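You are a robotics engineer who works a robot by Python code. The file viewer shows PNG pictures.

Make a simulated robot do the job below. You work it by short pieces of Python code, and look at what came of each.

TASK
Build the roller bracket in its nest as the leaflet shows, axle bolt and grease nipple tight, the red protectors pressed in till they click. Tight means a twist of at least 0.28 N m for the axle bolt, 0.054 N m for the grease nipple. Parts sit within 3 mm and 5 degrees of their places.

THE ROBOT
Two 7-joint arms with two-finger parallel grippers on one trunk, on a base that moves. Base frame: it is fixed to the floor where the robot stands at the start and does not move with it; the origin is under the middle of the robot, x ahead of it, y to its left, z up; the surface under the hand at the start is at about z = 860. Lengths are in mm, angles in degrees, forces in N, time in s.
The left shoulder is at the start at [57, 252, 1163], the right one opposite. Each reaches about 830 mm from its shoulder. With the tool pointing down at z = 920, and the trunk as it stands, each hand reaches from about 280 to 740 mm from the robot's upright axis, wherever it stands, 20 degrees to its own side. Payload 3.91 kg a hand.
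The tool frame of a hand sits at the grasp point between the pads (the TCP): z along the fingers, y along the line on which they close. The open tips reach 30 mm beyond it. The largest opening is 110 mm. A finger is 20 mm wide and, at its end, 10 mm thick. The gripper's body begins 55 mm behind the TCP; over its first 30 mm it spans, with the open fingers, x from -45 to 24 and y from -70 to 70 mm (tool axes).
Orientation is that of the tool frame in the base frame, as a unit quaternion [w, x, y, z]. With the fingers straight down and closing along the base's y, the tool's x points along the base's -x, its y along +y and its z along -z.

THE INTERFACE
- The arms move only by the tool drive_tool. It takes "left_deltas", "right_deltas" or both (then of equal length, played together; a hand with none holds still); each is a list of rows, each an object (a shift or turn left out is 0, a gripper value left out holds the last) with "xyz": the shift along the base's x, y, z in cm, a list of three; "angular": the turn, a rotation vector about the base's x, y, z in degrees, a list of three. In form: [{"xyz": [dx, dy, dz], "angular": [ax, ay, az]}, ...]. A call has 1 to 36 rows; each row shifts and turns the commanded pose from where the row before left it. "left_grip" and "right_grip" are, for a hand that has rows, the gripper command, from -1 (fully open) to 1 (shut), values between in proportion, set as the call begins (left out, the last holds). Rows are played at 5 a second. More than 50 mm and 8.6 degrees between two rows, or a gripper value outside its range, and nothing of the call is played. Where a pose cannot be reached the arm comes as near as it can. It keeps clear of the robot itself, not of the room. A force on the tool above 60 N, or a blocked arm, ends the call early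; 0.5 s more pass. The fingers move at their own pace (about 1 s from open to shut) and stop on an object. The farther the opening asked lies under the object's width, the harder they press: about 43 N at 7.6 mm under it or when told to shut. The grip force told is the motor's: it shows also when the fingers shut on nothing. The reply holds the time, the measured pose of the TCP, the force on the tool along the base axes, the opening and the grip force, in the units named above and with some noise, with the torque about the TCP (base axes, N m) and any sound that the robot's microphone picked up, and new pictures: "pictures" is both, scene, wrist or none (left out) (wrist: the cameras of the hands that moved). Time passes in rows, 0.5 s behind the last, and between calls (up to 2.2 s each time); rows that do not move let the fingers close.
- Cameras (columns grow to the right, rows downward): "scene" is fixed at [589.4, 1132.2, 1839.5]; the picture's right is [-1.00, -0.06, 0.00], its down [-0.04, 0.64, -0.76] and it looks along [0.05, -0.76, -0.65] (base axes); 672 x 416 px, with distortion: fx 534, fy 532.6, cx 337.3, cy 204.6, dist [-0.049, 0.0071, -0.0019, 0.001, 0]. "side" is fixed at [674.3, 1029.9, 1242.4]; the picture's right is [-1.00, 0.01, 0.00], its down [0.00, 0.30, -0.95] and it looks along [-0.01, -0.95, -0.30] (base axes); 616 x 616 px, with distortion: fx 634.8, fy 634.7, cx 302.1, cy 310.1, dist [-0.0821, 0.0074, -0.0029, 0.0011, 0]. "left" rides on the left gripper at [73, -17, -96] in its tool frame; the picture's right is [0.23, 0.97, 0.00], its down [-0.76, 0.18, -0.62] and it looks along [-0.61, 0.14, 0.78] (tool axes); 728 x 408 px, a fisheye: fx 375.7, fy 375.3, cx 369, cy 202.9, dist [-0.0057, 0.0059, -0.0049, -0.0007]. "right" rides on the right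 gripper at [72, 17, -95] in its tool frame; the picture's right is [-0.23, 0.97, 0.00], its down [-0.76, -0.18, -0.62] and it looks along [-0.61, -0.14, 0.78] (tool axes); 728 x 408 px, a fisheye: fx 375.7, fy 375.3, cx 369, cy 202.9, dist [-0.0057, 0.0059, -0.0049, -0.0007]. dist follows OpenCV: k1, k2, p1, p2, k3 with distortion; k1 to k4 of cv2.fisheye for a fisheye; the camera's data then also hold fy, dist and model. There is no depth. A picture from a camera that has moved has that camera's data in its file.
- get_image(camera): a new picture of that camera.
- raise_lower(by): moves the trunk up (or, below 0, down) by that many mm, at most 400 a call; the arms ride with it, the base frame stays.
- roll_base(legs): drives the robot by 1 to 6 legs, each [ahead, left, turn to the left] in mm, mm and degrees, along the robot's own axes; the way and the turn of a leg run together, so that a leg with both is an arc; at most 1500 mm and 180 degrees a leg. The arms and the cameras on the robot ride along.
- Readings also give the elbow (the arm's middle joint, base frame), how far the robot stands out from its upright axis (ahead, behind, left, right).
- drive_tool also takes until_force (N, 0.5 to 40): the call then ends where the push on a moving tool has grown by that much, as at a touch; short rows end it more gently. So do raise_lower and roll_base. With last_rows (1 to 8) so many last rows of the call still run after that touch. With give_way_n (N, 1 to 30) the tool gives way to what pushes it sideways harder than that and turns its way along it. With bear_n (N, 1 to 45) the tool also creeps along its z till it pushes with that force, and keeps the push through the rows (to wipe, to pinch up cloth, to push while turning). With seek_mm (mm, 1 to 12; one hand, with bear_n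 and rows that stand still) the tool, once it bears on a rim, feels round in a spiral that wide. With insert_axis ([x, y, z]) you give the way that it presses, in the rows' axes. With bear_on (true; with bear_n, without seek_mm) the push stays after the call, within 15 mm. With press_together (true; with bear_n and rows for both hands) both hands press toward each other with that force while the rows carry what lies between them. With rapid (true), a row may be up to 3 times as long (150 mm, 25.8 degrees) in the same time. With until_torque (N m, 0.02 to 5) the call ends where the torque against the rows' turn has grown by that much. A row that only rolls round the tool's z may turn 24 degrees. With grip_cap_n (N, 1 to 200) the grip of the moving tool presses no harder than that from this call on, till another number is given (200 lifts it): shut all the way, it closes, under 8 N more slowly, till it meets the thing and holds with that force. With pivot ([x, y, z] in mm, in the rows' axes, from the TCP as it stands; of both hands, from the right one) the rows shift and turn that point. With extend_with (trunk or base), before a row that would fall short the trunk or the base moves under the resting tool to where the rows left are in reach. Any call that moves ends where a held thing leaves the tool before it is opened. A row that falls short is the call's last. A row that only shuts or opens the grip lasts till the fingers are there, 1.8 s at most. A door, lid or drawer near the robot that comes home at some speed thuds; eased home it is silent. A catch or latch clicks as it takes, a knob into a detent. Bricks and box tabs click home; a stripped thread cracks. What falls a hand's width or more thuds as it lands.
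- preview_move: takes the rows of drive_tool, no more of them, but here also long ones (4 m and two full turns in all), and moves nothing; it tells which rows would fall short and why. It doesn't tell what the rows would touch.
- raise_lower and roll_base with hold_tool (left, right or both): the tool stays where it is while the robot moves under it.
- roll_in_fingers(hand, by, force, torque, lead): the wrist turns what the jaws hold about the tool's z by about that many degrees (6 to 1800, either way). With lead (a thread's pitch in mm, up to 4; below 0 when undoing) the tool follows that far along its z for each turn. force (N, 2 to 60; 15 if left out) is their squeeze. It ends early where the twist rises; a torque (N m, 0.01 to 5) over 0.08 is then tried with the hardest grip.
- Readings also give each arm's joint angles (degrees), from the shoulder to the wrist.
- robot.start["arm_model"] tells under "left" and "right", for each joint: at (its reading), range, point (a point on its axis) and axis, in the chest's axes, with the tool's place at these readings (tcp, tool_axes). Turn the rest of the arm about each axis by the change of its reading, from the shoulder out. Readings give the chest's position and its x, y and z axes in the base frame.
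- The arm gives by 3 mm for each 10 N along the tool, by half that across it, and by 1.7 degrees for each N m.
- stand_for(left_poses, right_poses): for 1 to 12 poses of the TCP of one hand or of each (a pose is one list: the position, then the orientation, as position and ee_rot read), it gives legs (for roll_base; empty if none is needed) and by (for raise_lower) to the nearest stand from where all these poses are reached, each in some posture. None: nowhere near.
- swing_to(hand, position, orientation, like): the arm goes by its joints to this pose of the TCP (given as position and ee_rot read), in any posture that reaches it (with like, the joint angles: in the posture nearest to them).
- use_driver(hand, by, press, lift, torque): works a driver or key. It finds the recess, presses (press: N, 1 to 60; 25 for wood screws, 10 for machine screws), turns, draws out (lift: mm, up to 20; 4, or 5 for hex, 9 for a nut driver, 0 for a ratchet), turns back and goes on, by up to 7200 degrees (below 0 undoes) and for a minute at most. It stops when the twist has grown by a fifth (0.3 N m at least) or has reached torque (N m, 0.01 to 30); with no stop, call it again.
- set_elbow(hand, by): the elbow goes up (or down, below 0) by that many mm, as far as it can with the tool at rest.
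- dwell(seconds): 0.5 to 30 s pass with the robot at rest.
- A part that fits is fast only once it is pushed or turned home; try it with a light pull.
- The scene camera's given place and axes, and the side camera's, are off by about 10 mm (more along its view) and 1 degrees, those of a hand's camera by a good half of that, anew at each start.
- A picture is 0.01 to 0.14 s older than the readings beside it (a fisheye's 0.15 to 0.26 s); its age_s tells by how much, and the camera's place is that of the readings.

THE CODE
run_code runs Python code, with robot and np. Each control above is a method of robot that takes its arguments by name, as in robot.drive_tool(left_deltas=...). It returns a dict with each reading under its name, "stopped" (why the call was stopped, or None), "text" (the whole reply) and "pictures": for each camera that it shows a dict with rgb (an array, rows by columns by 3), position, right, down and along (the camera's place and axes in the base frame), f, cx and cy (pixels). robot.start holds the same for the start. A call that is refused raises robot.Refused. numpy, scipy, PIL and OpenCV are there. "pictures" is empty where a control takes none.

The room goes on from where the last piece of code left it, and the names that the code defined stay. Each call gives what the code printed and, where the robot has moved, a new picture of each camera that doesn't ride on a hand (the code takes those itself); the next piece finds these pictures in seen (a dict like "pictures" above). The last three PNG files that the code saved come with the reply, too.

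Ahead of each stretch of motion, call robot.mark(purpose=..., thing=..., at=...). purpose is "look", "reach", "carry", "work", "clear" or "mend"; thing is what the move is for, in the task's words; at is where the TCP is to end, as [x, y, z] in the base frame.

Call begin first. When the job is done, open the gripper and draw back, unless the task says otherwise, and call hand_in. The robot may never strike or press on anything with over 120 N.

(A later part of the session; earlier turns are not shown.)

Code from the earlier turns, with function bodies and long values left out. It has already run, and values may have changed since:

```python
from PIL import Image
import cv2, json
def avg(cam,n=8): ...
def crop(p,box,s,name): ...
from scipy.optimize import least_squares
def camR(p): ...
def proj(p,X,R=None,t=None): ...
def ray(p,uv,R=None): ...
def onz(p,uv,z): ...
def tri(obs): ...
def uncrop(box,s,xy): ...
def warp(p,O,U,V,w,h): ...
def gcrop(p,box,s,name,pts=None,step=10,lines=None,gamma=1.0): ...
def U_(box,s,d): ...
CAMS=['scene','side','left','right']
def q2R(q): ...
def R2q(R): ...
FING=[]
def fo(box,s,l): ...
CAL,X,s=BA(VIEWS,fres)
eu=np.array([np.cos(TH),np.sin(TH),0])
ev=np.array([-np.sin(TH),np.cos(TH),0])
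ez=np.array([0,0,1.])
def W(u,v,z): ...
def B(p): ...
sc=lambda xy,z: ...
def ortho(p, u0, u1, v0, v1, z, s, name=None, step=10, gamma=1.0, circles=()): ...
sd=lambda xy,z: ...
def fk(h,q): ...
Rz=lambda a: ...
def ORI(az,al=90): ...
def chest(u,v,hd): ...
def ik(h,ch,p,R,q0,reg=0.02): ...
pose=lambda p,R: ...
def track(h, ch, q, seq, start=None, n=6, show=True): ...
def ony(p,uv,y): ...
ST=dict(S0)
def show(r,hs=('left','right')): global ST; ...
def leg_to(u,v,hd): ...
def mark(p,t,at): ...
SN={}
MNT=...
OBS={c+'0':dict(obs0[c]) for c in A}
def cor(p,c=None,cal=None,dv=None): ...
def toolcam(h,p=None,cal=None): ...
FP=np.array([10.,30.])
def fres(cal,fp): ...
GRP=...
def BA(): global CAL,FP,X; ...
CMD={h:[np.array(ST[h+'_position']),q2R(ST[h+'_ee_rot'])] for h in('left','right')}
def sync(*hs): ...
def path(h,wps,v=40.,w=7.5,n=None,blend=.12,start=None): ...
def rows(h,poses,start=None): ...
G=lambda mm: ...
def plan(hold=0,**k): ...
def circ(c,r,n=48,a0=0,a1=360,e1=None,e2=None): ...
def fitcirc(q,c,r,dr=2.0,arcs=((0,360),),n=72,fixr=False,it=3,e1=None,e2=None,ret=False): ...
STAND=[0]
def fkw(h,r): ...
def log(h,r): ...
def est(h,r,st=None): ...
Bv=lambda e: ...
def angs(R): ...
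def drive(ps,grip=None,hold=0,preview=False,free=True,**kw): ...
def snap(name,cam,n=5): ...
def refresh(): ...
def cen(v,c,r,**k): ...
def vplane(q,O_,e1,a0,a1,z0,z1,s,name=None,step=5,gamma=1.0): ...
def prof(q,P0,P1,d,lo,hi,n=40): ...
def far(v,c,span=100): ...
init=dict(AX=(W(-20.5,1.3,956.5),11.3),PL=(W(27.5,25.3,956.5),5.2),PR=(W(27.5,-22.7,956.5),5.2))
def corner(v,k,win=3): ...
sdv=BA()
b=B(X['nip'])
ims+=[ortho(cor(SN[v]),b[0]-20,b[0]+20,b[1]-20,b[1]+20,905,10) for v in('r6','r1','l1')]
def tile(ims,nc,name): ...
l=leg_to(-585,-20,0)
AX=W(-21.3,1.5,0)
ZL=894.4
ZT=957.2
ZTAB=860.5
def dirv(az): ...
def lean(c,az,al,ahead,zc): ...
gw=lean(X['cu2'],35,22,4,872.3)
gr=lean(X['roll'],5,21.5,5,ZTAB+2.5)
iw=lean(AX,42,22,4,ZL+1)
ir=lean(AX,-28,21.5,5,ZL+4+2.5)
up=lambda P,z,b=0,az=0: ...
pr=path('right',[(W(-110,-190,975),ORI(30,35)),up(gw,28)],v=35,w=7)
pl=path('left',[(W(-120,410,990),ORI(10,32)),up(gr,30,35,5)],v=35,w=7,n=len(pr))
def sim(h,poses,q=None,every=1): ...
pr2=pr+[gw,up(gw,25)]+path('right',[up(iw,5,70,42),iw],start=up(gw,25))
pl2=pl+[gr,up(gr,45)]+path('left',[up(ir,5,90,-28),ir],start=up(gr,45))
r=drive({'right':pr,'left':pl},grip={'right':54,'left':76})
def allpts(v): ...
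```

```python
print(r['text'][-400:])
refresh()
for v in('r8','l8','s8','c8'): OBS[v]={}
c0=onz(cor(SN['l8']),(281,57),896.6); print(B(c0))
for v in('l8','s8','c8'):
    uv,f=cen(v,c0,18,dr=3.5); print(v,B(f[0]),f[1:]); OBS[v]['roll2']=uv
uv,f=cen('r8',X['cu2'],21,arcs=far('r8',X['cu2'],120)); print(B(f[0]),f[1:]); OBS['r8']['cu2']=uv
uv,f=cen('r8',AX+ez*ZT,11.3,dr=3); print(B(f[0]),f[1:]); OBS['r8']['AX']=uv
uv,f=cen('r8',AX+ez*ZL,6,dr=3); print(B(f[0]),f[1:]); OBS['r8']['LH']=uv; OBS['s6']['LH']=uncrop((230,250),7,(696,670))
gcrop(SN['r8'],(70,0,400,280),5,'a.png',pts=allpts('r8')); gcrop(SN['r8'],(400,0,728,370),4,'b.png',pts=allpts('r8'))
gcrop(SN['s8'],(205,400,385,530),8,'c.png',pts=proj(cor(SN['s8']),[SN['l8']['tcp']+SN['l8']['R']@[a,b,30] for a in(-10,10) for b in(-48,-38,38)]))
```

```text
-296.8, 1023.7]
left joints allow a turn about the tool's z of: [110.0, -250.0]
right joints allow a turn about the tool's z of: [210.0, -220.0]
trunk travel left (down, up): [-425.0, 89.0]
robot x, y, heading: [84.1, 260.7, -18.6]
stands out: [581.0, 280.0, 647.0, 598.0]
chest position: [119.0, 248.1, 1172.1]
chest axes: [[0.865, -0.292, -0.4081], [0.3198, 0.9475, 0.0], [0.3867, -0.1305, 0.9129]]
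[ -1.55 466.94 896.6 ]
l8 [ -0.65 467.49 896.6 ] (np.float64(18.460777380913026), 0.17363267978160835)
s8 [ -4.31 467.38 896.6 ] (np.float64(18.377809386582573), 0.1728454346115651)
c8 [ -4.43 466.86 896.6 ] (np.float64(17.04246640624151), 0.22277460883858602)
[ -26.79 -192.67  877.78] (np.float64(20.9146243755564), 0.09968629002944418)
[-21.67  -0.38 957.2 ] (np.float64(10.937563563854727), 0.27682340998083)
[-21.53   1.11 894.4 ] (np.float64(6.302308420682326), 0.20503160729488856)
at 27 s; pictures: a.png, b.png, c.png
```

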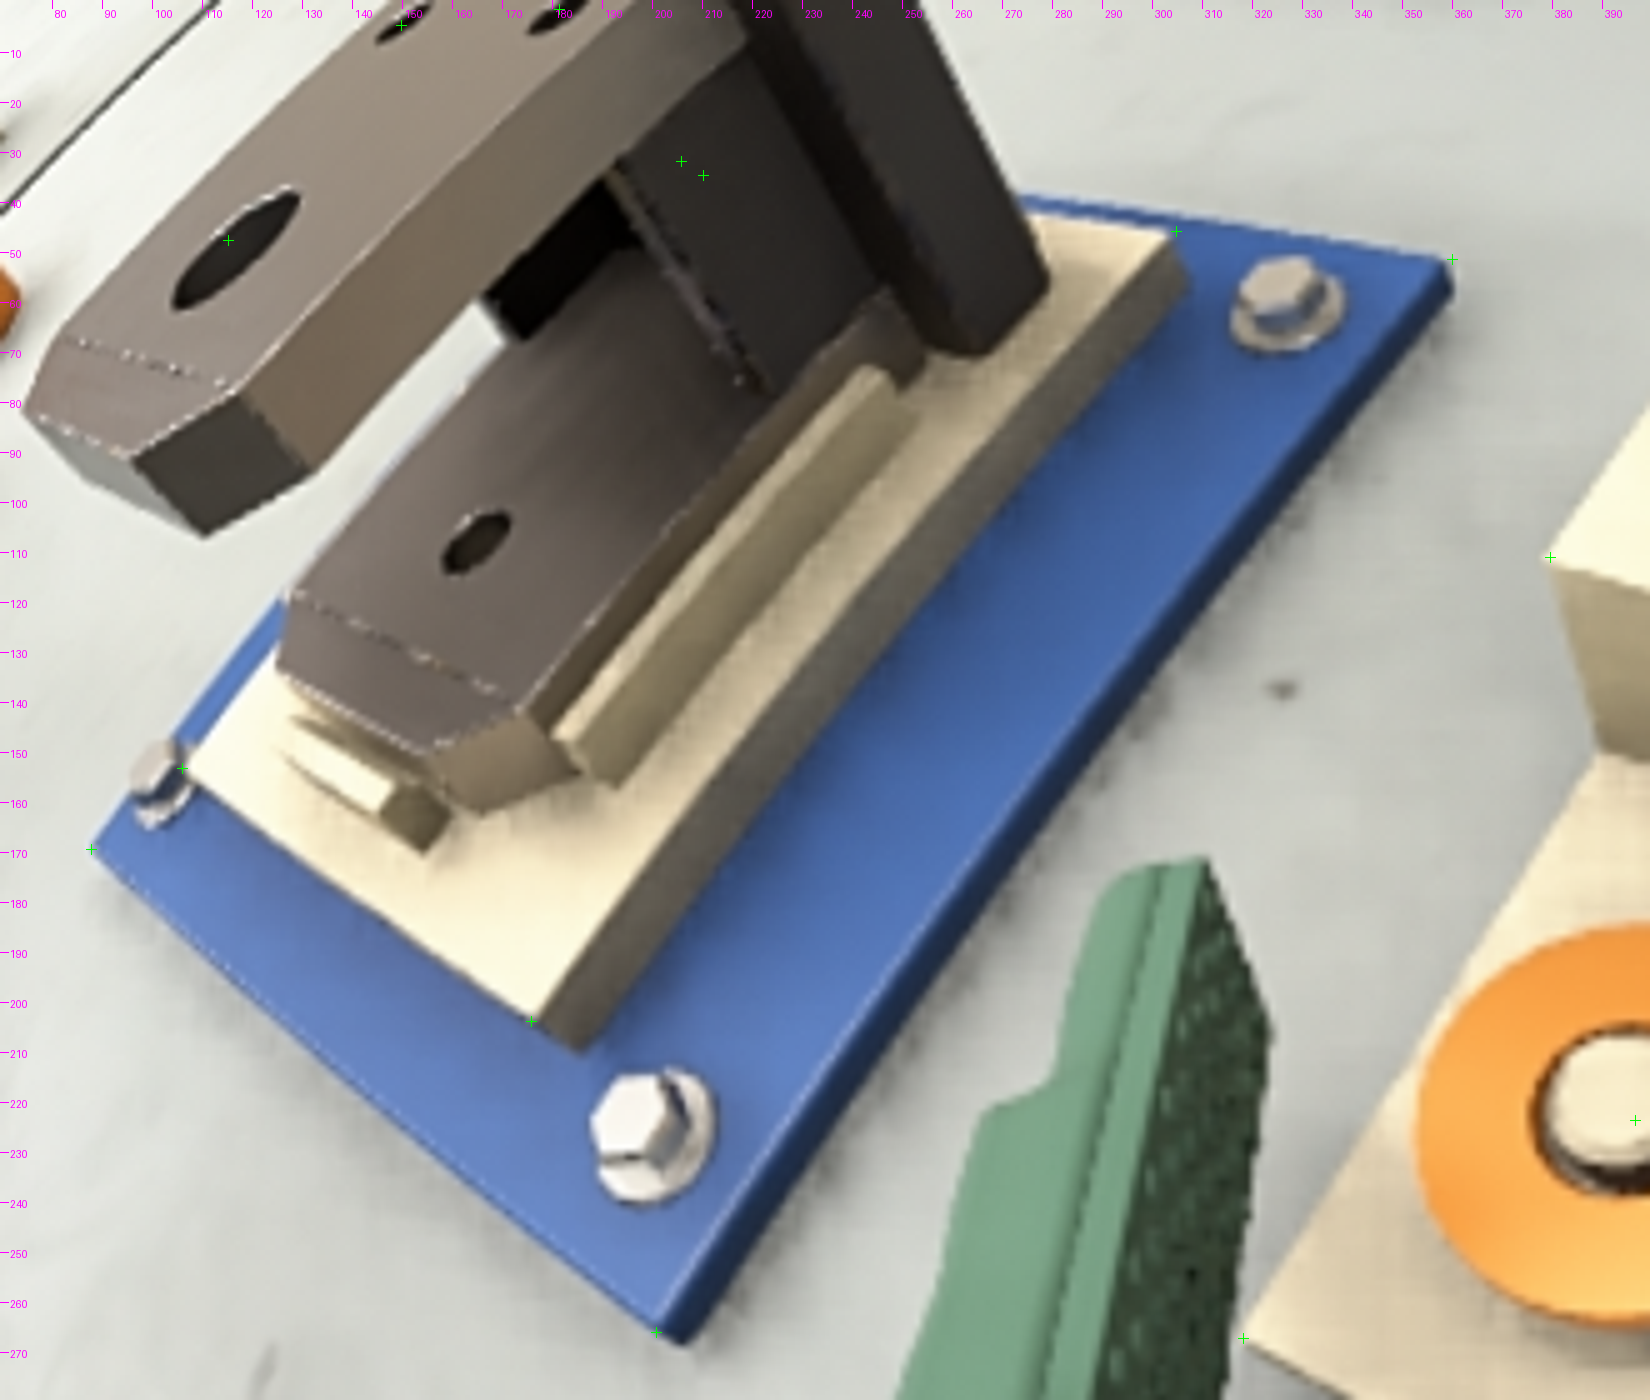

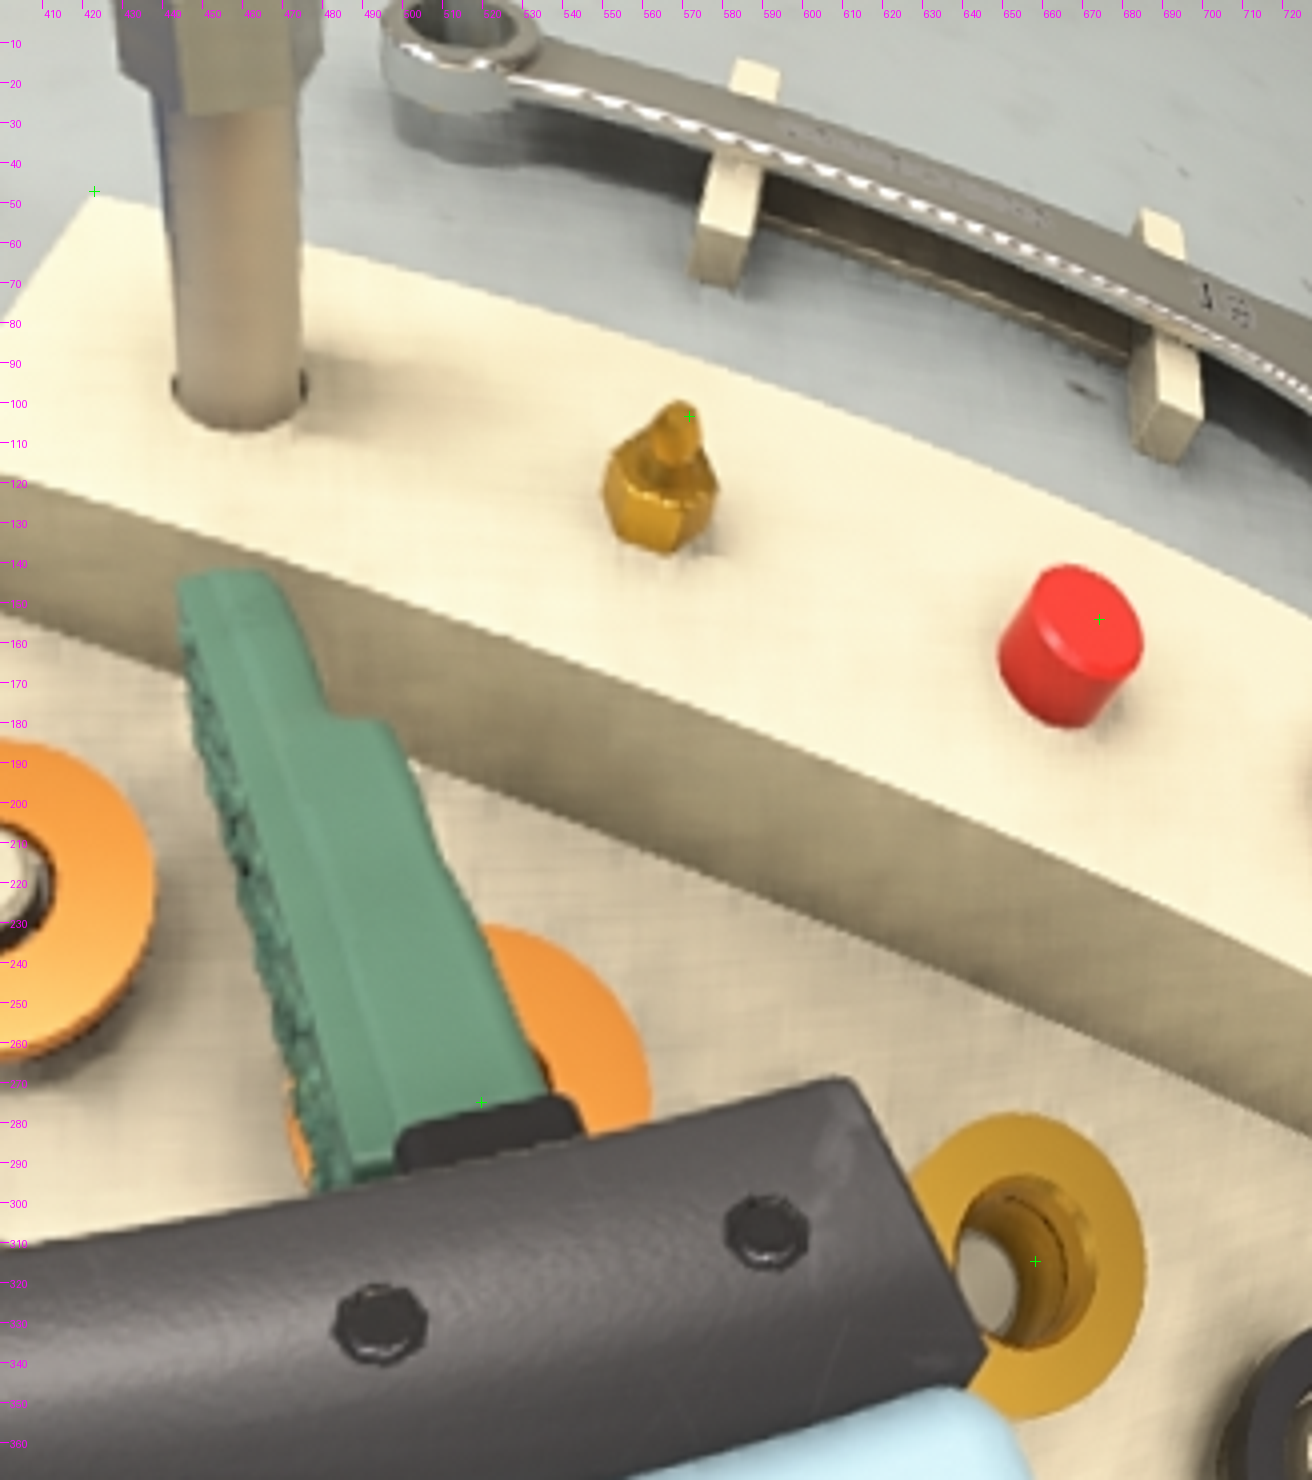

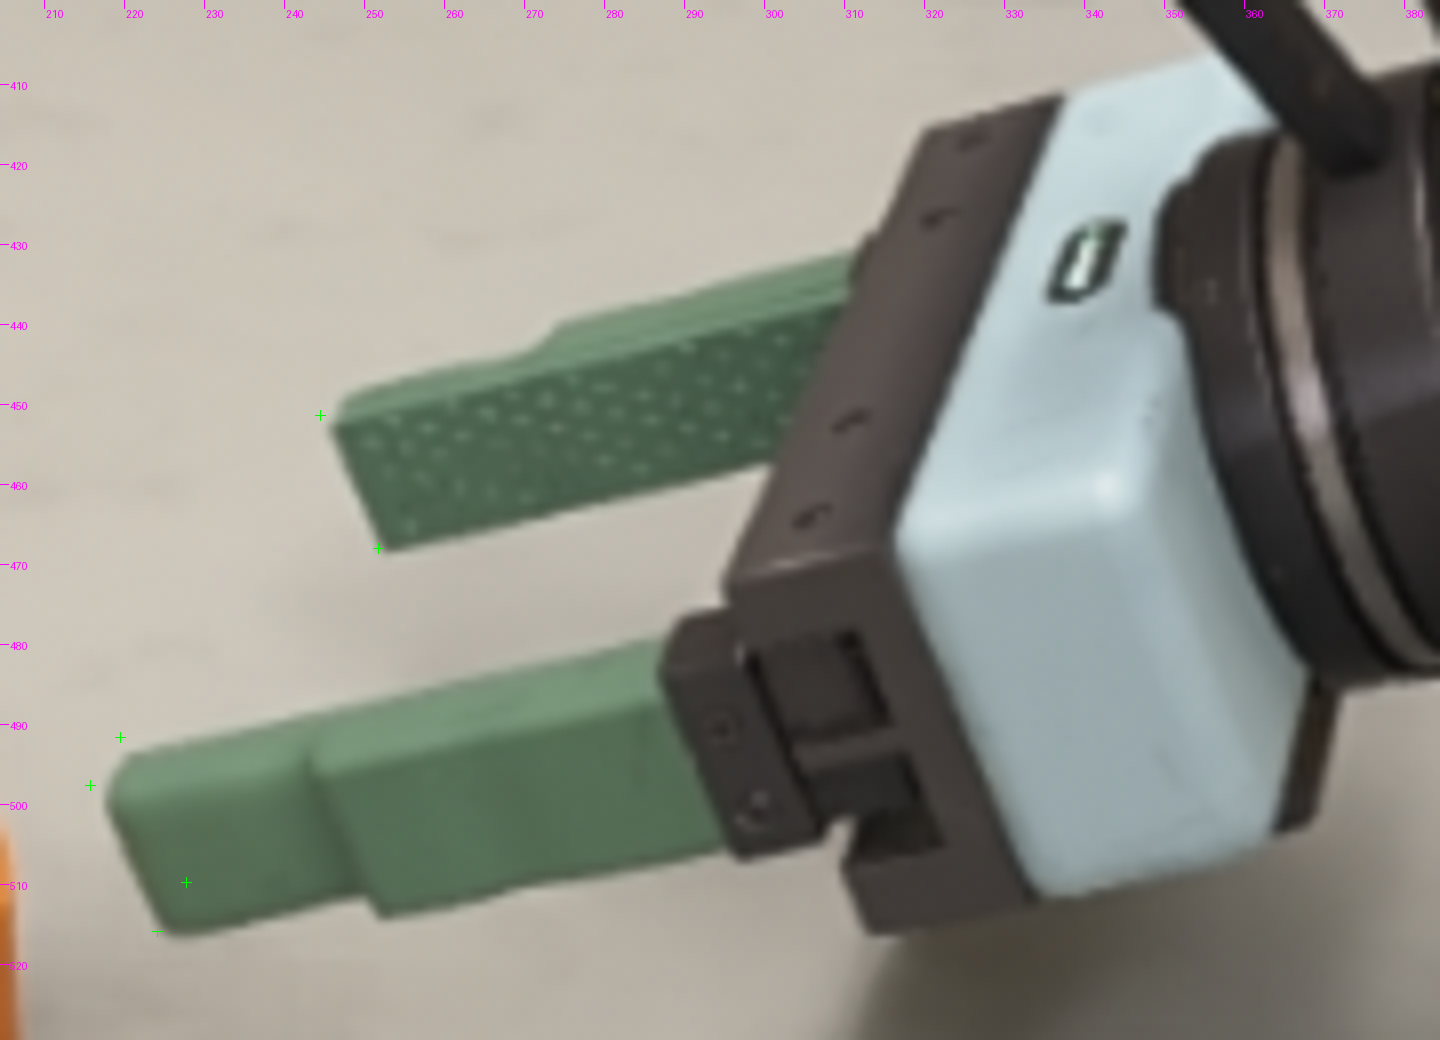

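```python
OBS['r8'].update(U_((70,0),5,dict(bNL=(92,852),bNR=(664,1332),bFR=(1444,260),cNR=(533,1020),cFR=(1169,235),kNL=(1544,561),tNL=(1246,1341)))); OBS['r8'].update(U_((400,0),4,dict(kFL=(90,196),nip=(681,411),red2=(1089,621))))
uv,f=cen('r8',X['bush'],16,arcs=[(-160,30)]); print(B(f[0]),f[1:]); OBS['r8']['bush']=uv
OBS['l8'].update(U_((0,0),2,dict(bFL=(1383,331),lBR=(1447,289))))
FING.append(('side',SN['s8'],SN['l8']['tcp'],SN['l8']['R'],fo((205,400),8,[(1,38,(329,427)),(-1,38,(384,553))])))
FING.append(('left',None,None,None,fo((0,0),2,[(1,38,(967,295)),(-1,38,(931,370)),(1,-38,(580,208))])))
FING.append(('right',None,None,None,fo((70,0),5,[(1,-27.2,(1208,856)),(-1,-27.2,(1273,1030))])+fo((400,0),4,[(1,27.2,(177,580))])))
import inspect
def BA(sv=(.6,.6,.6,.12,.12,.12)):
    global CAL,X,FP
    names=sorted({k for o in OBS.values() for k in o if sum(k in oo for oo in OBS.values())>1})
    hv=[v for v in OBS if SN[v]['cam'] in MNT]
    X0=np.array([tri([(cor(SN[v]),o[k]) for v,o in OBS.items() if k in o])[0] for k in names]); n0=26+6*len(hv)
    def un(x): return {c:x[6*i:6*i+6] for i,c in enumerate(CAMS)},x[24:26],dict(zip(hv,x[26:n0].reshape(-1,6))),dict(zip(names,x[n0:].reshape(-1,3)))
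    def f(x):
        cal,fp,dv,X=un(x); r=[]
        for v,o in OBS.items():
            p=SN[v]; ks=[k for k in o if k in X]
            if ks: r.append(((proj(cor(p,None,cal[p['cam']],dv.get(v)),np.array([X[k] for k in ks]))-np.array([o[k] for k in ks]))/0.5).ravel())
        for c in CAMS: r.append(cal[c]/(np.array([8,8,14,.8,.8,.8]) if c not in MNT else np.array([5,5,9,.5,.5,.5])))
        for v in hv: r.append(dv[v]/sv)
        for grp in GRP:
            z=np.array([X[k][2] for k in grp if k in X]); r.append((z-z.mean())/0.3)
        r.append((X['AX']-X['LH'])[:2]/.2)
        r.append(fres(cal,fp)); r.append((fp-[10,30])/.4)
        return np.concatenate(r)
    s=least_squares(f,np.r_[np.concatenate([CAL[c] for c in CAMS]),FP,np.concatenate([SN[v].get('dv',np.zeros(6)) for v in hv]),X0.ravel()],loss='soft_l1',x_scale='jac',max_nfev=15)
    CAL,FP,dv,X=un(s.x)
    for v in hv: SN[v]['dv']=dv[v]
    sd=np.sqrt(np.diag(np.linalg.inv(s.jac.T@s.jac)))
    print('rms',np.sqrt(np.mean(s.fun**2)),FP)
    for i,c in enumerate(CAMS): print(c,CAL[c],sd[6*i:6*i+6])
    return dict(zip(names,sd[n0:].reshape(-1,3)))
GRP+=[('roll','roll2'),('AX','PL','PR'),('red1','red2')]
sdv=BA()
for k in('AX','LH','PL','PR','cu1','cu2','bush','blk','bolt','nip','red1','red2','roll2','cFL','tNL','kNL','qL'): print(k,B(X[k]),sdv[k])
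for v in OBS: print(v,SN[v].get('dv'))
print(fres(CAL,FP))
q=cor(SN['r8'])
for xy0,l in[((-41.3,-38.5),[(238,392),(312,468),(520,712),(580,774)]),((-54.3,-25),[(128,455),(206,538),(428,752),(484,815)])]:
    p3=onz(q,uncrop((70,0),5,l[3]),X['cNR'][2]); D=np.linalg.norm((p3-q['position'])[:2]); print(B(p3))
    d=ray(q,[uncrop((70,0),5,a) for a in l]); print(q['position'][2]+d[:,2]*D/np.linalg.norm(d[:,:2],axis=1))
print(B(q['t']),angs(q['Rt']),B(CMD['right'][0]))
```

```text
[ -26.91 -318.72  894.58] (np.float64(16.0249904856862), 0.06250586139838976)
rms 0.6164905820016123 [ 9.63 29.81]
scene [-0.78 -0.57 -5.18 -0.68  0.06 -0.29] [3.59 4.01 2.87 0.15 0.14 0.12]
side [-3.01 -1.49 -4.84 -0.1   0.62 -0.15] [1.1  1.1  1.14 0.06 0.06 0.06]
left [-5.09  2.59 -0.45  0.2   0.13 -0.68] [0.41 0.47 0.61 0.13 0.1  0.09]
right [ -4.62  -7.55 -13.63   0.39  -0.2    0.08] [0.38 0.39 0.48 0.1  0.08 0.07]
AX [-20.81   1.49 957.95] [0.39 0.43 0.55]
LH [-20.81   1.49 895.23] [0.4  0.46 0.63]
PL [ 27.06  25.05 957.85] [0.44 0.47 0.66]
PR [ 26.95 -22.95 957.9 ] [0.48 0.4  0.66]
cu1 [ -27.14 -256.41  878.38] [0.45 0.52 0.61]
cu2 [ -26.79 -193.26  878.61] [0.38 0.38 0.57]
bush [ -26.71 -319.44  894.83] [0.44 0.58 0.82]
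blk [ -26.65 -382.08  877.41] [0.57 0.72 1.12]
bolt [  43.1  -198.49  963.38] [0.36 0.4  0.58]
nip [  43.51 -253.23  916.35] [0.42 0.4  0.61]
red1 [  43.2  -358.29  909.31] [0.52 0.63 0.73]
red2 [  43.33 -308.61  909.21] [0.47 0.52 0.7 ]
roll2 [ -3.18 466.39 897.01] [0.71 0.63 0.65]
cFL [ 75.95  62.94 879.  ] [0.34 0.39 0.55]
tNL [ -61.41 -163.77  864.09] [0.37 0.39 0.59]
kNL [  18.17 -163.55  898.82] [0.35 0.35 0.51]
qL [ 265.38 -185.34  860.99] [0.52 0.43 0.86]
scene0 None
side0 None
left0 [-0.01  0.02  0.53 -0.09 -0.07  0.03]
right0 [ 0.66  0.03  0.26  0.08 -0.07  0.  ]
r1 [-0.47  0.46  0.36  0.01  0.02  0.05]
l1 [-1.2  -0.33  0.3  -0.06  0.05  0.02]
r2 [-0.2  -0.09  0.42  0.01  0.04 -0.01]
r3 [ 0.3  -0.14 -0.13 -0.03 -0.02  0.  ]
r4 [ 0.58  0.03  0.11  0.03 -0.11 -0.02]
l4 [ 0.59 -0.45 -0.13 -0.09 -0.12  0.01]
s4 None
r5 [-0.05 -0.1   0.76  0.11 -0.07  0.04]
r6 [-0.33  0.39 -0.83  0.    0.03 -0.08]
s6 None
r8 [-0.06 -0.29  1.02  0.04  0.01 -0.07]
l8 [-1.02  0.06 -0.45 -0.    0.03 -0.15]
s8 None
c8 None
[ 0.8  -0.57  1.15 -0.17 -1.16  0.67 -1.78 -1.52  1.26 -0.03  0.14  0.59  0.47 -0.77 -1.24  0.05  1.32 -0.33  0.51 -0.41  0.13 -0.29 -0.18 -0.04  1.22 -0.53
  0.67 -0.31 -0.53 -0.46  0.02  0.   -0.41 -1.03 -1.76 -0.71  0.54 -0.5   0.54 -1.01  0.79 -2.58 -0.65 -2.87 -0.44 -0.42 -0.31 -0.12 -1.99 -0.14 -1.44  0.08
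  1.13 -0.2   1.19 -0.07  1.75  0.19 -1.85  0.34]
[-41.22 -36.3  878.98]
[956.82 942.38 893.86 878.98]
[-53.03 -23.28 878.98]
[957.66 941.68 893.65 878.98]
[ -44.2  -205.07  920.51] [35.05 22.13  0.1 ] [ -44.21 -204.82  919.56]
at 27 s; pictures: none, as the robot has not moved
```

```python
def adopt(h,v):
    q=cor(SN[v]); CMD[h]=[q['t'].copy(),q['Rt'].copy()]
AX=X['LH']*[1,1,0]; ZL=895.0; ZU=942.0; ZT=958.0; ZTAB=860.8
adopt('right','r8'); gw=lean(X['cu2'],35,22,4,873.0)
r=drive({'right':path('right',[gw],v=12)},free=False)
snap('r9a','right')
q=cor(SN['r9a']); uv,f=cen('r9a',X['cu2'],21,arcs=far('r9a',X['cu2'],120)); print(B(f[0]),f[1:], 'in tool',q['Rt'].T@(f[0]-q['t']),'want',gw[1].T@(X['cu2']-gw[0]))
gcrop(SN['r9a'],(0,0,728,408),2,'a.png',step=50,pts=allpts('r9a')); snap('s9a','side'); gcrop(SN['s9a'],(330,280,420,345),14,'b.png')
```

```text
t 28.2 stopped: None
  right [ -42.46 -204.79  896.  ] az 35.11 al 22.10 roll 0.17 F [0.09 0.03 0.2 ] M [-0.03 -0.02  0.01] gap 54.5 0.0 q [  58.   56.  -58.  116. -165.   25.   45.]
  > right joints allow a turn about the tool's z of: [220.0, -210.0]
  est [ -42.29 -204.79  894.47] [35.12 22.08  0.19] est-cmd [ 0.93 -0.02  0.96] [-0.21  0.03  0.12]
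[ -26.28 -193.54  878.61] (np.float64(20.85542161670801), 0.11664946373339014) in tool [-7.34 -0.03 24.1 ] want [-6.29 -0.   24.19]
at 28 s; pictures: scene, side, a.png, b.png
```

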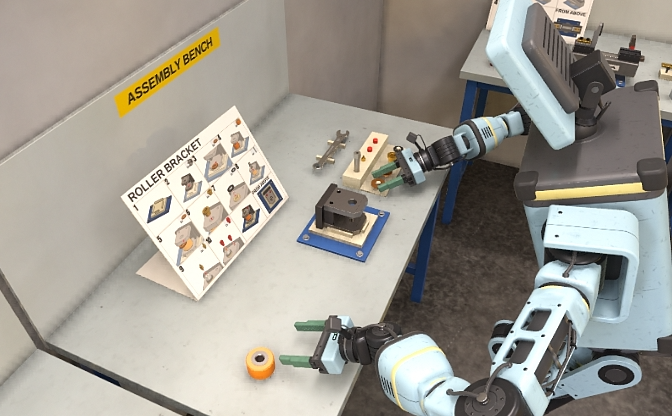

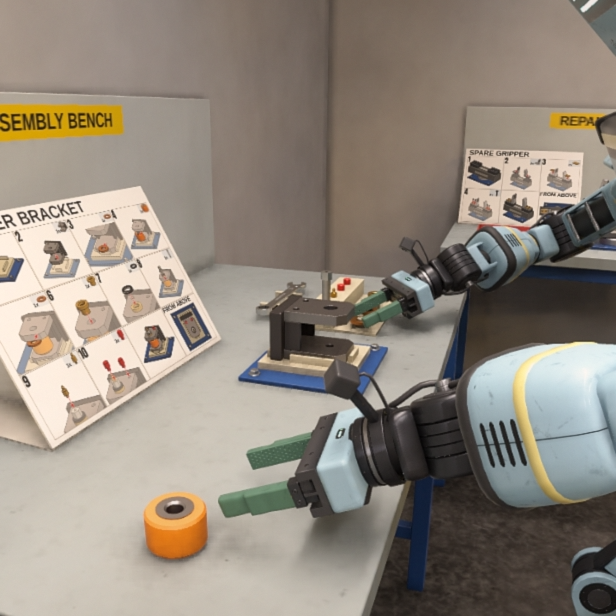

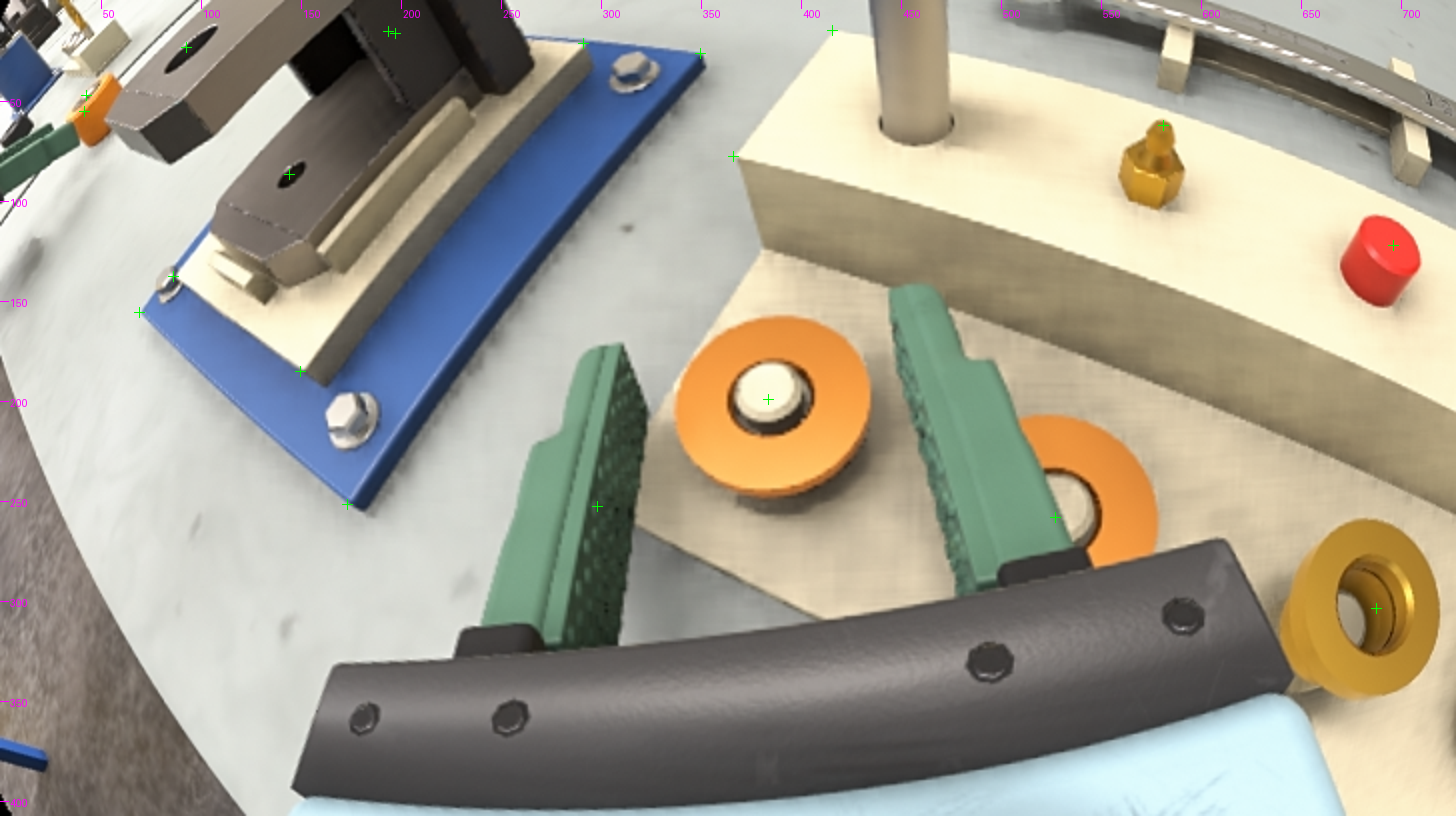

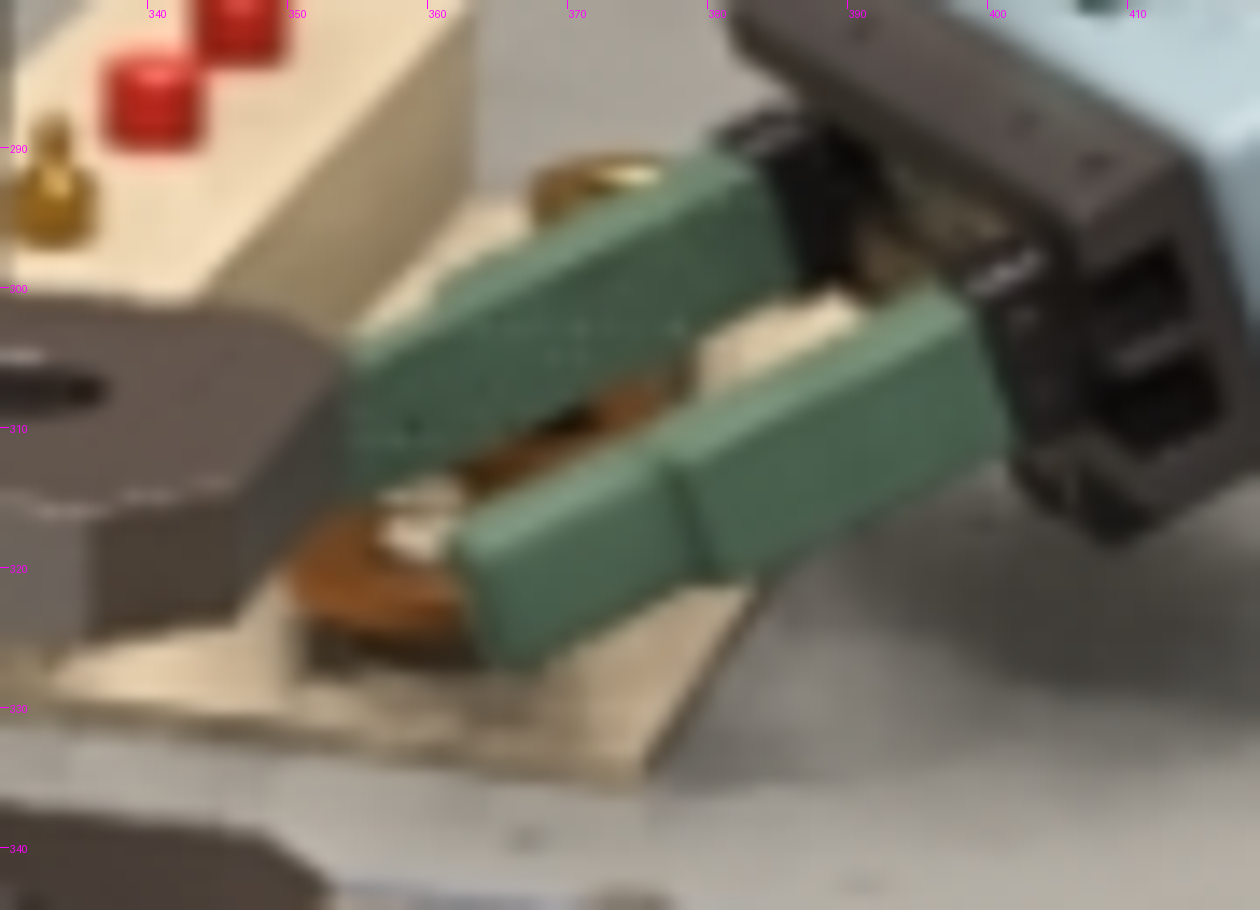

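```python
def rel(h,du=0,dv=0,dz=0,R=None): return (CMD[h][0]+du*eu+dv*ev+dz*ez,CMD[h][1] if R is None else R)
r=drive({'right':[rel('right',dz=-1.2)]},grip={'right':0},hold=4,free=False,grip_cap_n=16)
snap('r9b','right')
mark('carry','first copper washer',lean(AX,42,22,4,ZL+.5)[0])
if 38<r['right_finger_gap']<44:
    r=drive({'right':path('right',[rel('right',dz=26)],v=12)},free=False)
snap('r9c','right'); snap('s9c','side')
ims=[]
for v in('r9b','r9c'):
    gcrop(SN[v],(290,120,500,290),4,'t.png'); ims.append(Image.open('t.png').copy())
tile(ims,2,'t.png'); gcrop(SN['s9c'],(330,270,420,335),14,'b.png')
```

```text
t 29.7 stopped: None
  right [ -42.87 -204.83  894.3 ] az 35.14 al 22.06 roll -0.08 F [-0.41  0.28  0.3 ] M [-0.02  0.03  0.  ] gap 41.2 12.5 q [  55.   55.  -55.  116. -162.   26.   41.]
  > left_mean force: [-0.11, -0.16, -0.15]
  > right_mean force: [0.13, 0.12, -0.17]
  > right joints allow a turn about the tool's z of: [220.0, -210.0]
  est [ -42.78 -204.55  893.21] [35.2  22.12 -0.2 ] est-cmd [0.45 0.23 0.9 ] [0.16 0.17 0.2 ]
t 31.0 stopped: None
  right [ -43.31 -205.08  919.1 ] az 34.98 al 21.82 roll -0.02 F [ 0.12  0.89 -1.5 ] M [-0.01  0.03  0.  ] gap 41.2 13.2 q [  54.   55.  -49.  119. -155.   29.   35.]
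  > right joints allow a turn about the tool's z of: [210.0, -220.0]
  est [ -42.94 -204.61  919.34] [35.18 21.82 -0.03] est-cmd [0.28 0.17 1.03] [ 0.08 -0.16  0.18]
at 31 s; pictures: scene, side, t.png, b.png
```

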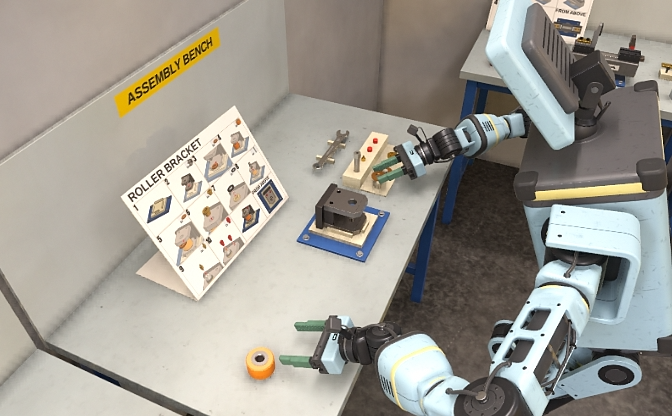

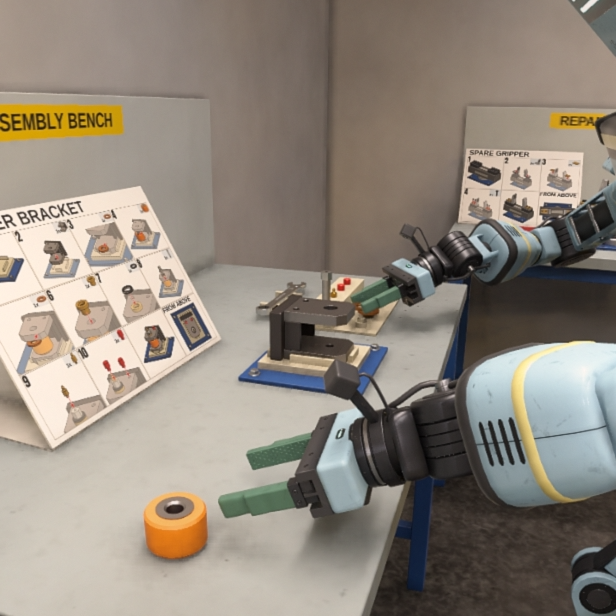

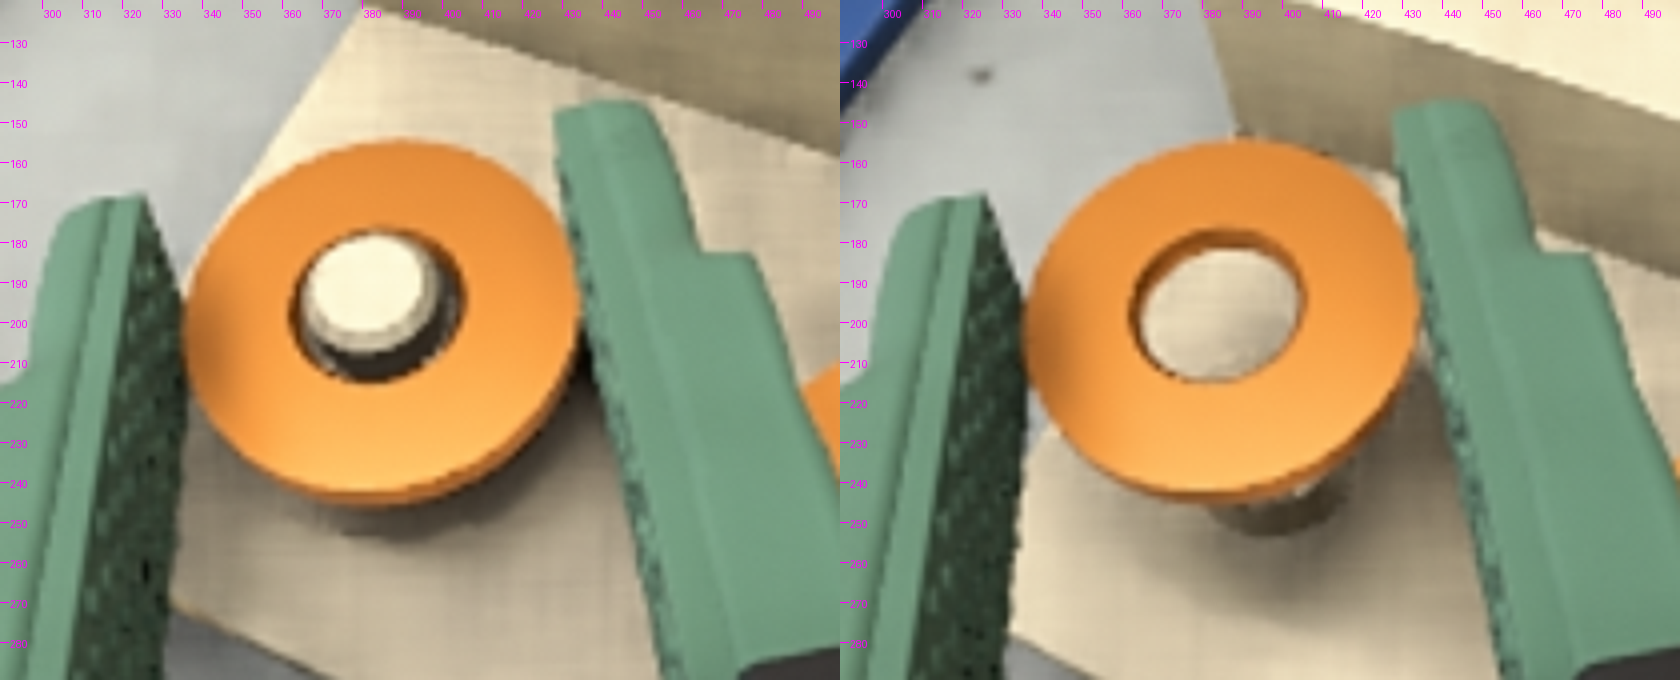

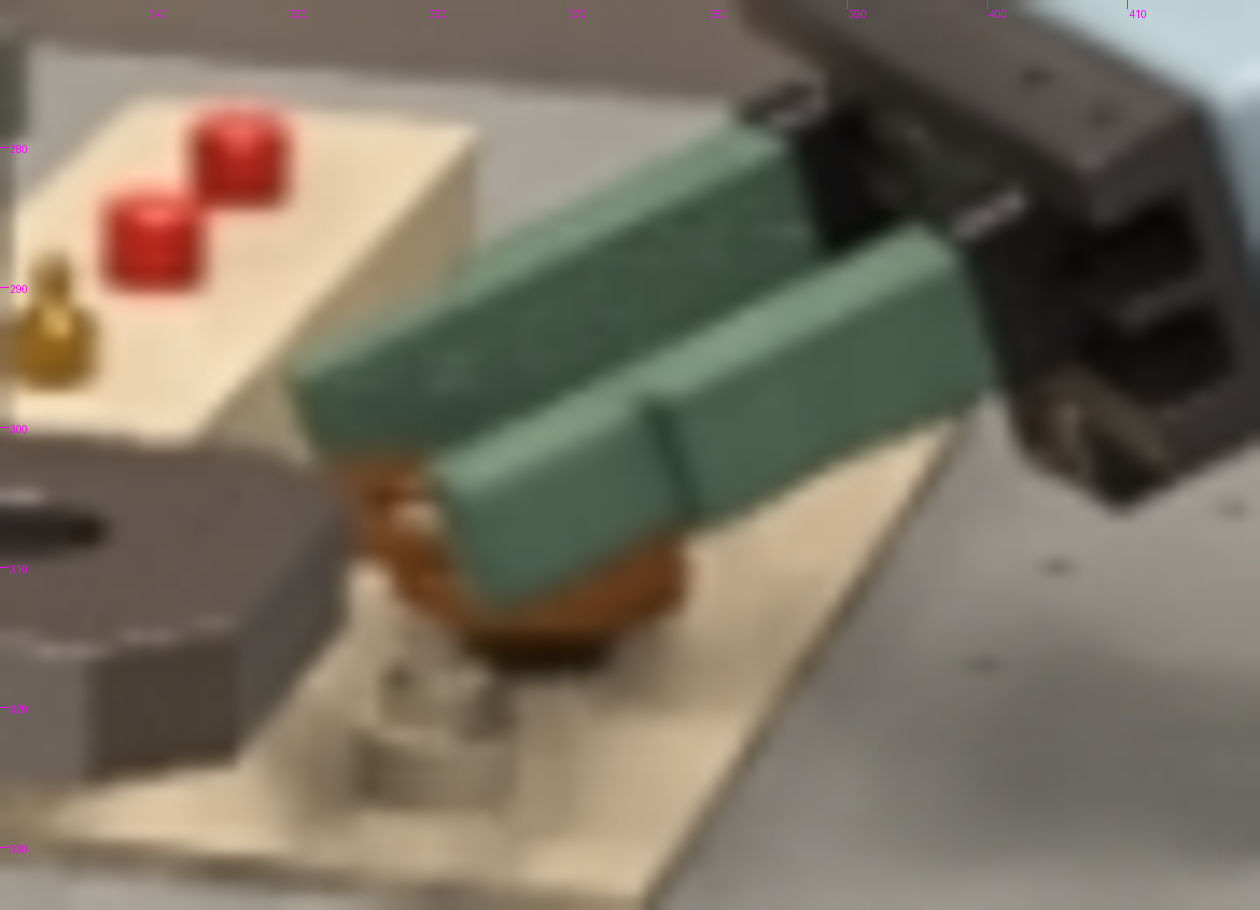

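```python
def fit_held(v,h,c_t,r,n_t,arcs,dr=2.):
    """circle of known radius and normal (tool frame): centre in tool frame"""
    q=toolcam(h,SN[v]); e2=np.array([0,1.,0]); e1=np.cross(e2,n_t); e1/=np.linalg.norm(e1)
    c,rr,err=fitcirc(q,c_t,r,dr=dr,arcs=arcs,e1=e1,e2=e2)
    return c,rr,err,q['position']+(c-q['position'])*r/rr
n_t=ORI(0,22).T@ez
print(np.cross([0,1,0],n_t))
print(fit_held('r9c','right',np.array([-6.3,0,24.2]),21,n_t,[(110,250)]))
print(fit_held('r9c','right',np.array([-6.3,0,24.2]),9,n_t,[(0,360)],dr=.8))
wt=fit_held('r9c','right',np.array([-6.3,0,24.2]),9,n_t,[(0,360)],dr=.8)[0]
def holdpose(c,R,t): return (c-R@t,R)
iw=holdpose(AX+ez*(ZL+4+1.8),ORI(42,22),wt)
CMD['right']=list(est('right',ST))
pr=path('right',[up(iw,3,75,42),up(iw,2.5,52,42)],v=28)
drive({'right':pr+[up(iw,2.5),iw]},preview=True)
r=drive({'right':pr}); print(B(r['right_elbow']))
snap('r10','right'); snap('s10','side')
gcrop(SN['r10'],(0,0,728,408),2,'a.png',step=50,pts=allpts('r10')); gcrop(SN['s10'],(280,280,420,390),10,'b.png',gamma=.7)
```

```text
[-0.37  0.   -0.93]
(array([-6.22, -0.2 , 24.41]), np.float64(21.24897790626878), 0.10285437936911279, array([-5.12, -0.02, 22.94]))
(array([-6.13, -0.24, 24.61]), np.float64(9.456120778596977), 0.11675636610606777, array([-1.63,  0.53, 18.57]))
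10 rows: every row is in reach
t 33.2 stopped: None
  right [-74.51 -46.61 918.6 ] az 41.89 al 22.00 roll 0.13 F [-0.29  0.22 -1.  ] M [ 0.02  0.01 -0.02] gap 41.2 12.7 q [  52.   30.  -51.  120. -164.   46.   27.]
  > right joints allow a turn about the tool's z of: [120.0, -200.0]
  est [-76.19 -46.45 918.39] [42.01 21.91  0.12] est-cmd [-1.64  0.77  0.19] [-0.08 -0.13  0.01]
[-362.5  -416.73  905.8 ]
at 33 s; pictures: scene, side, a.png, b.png
```

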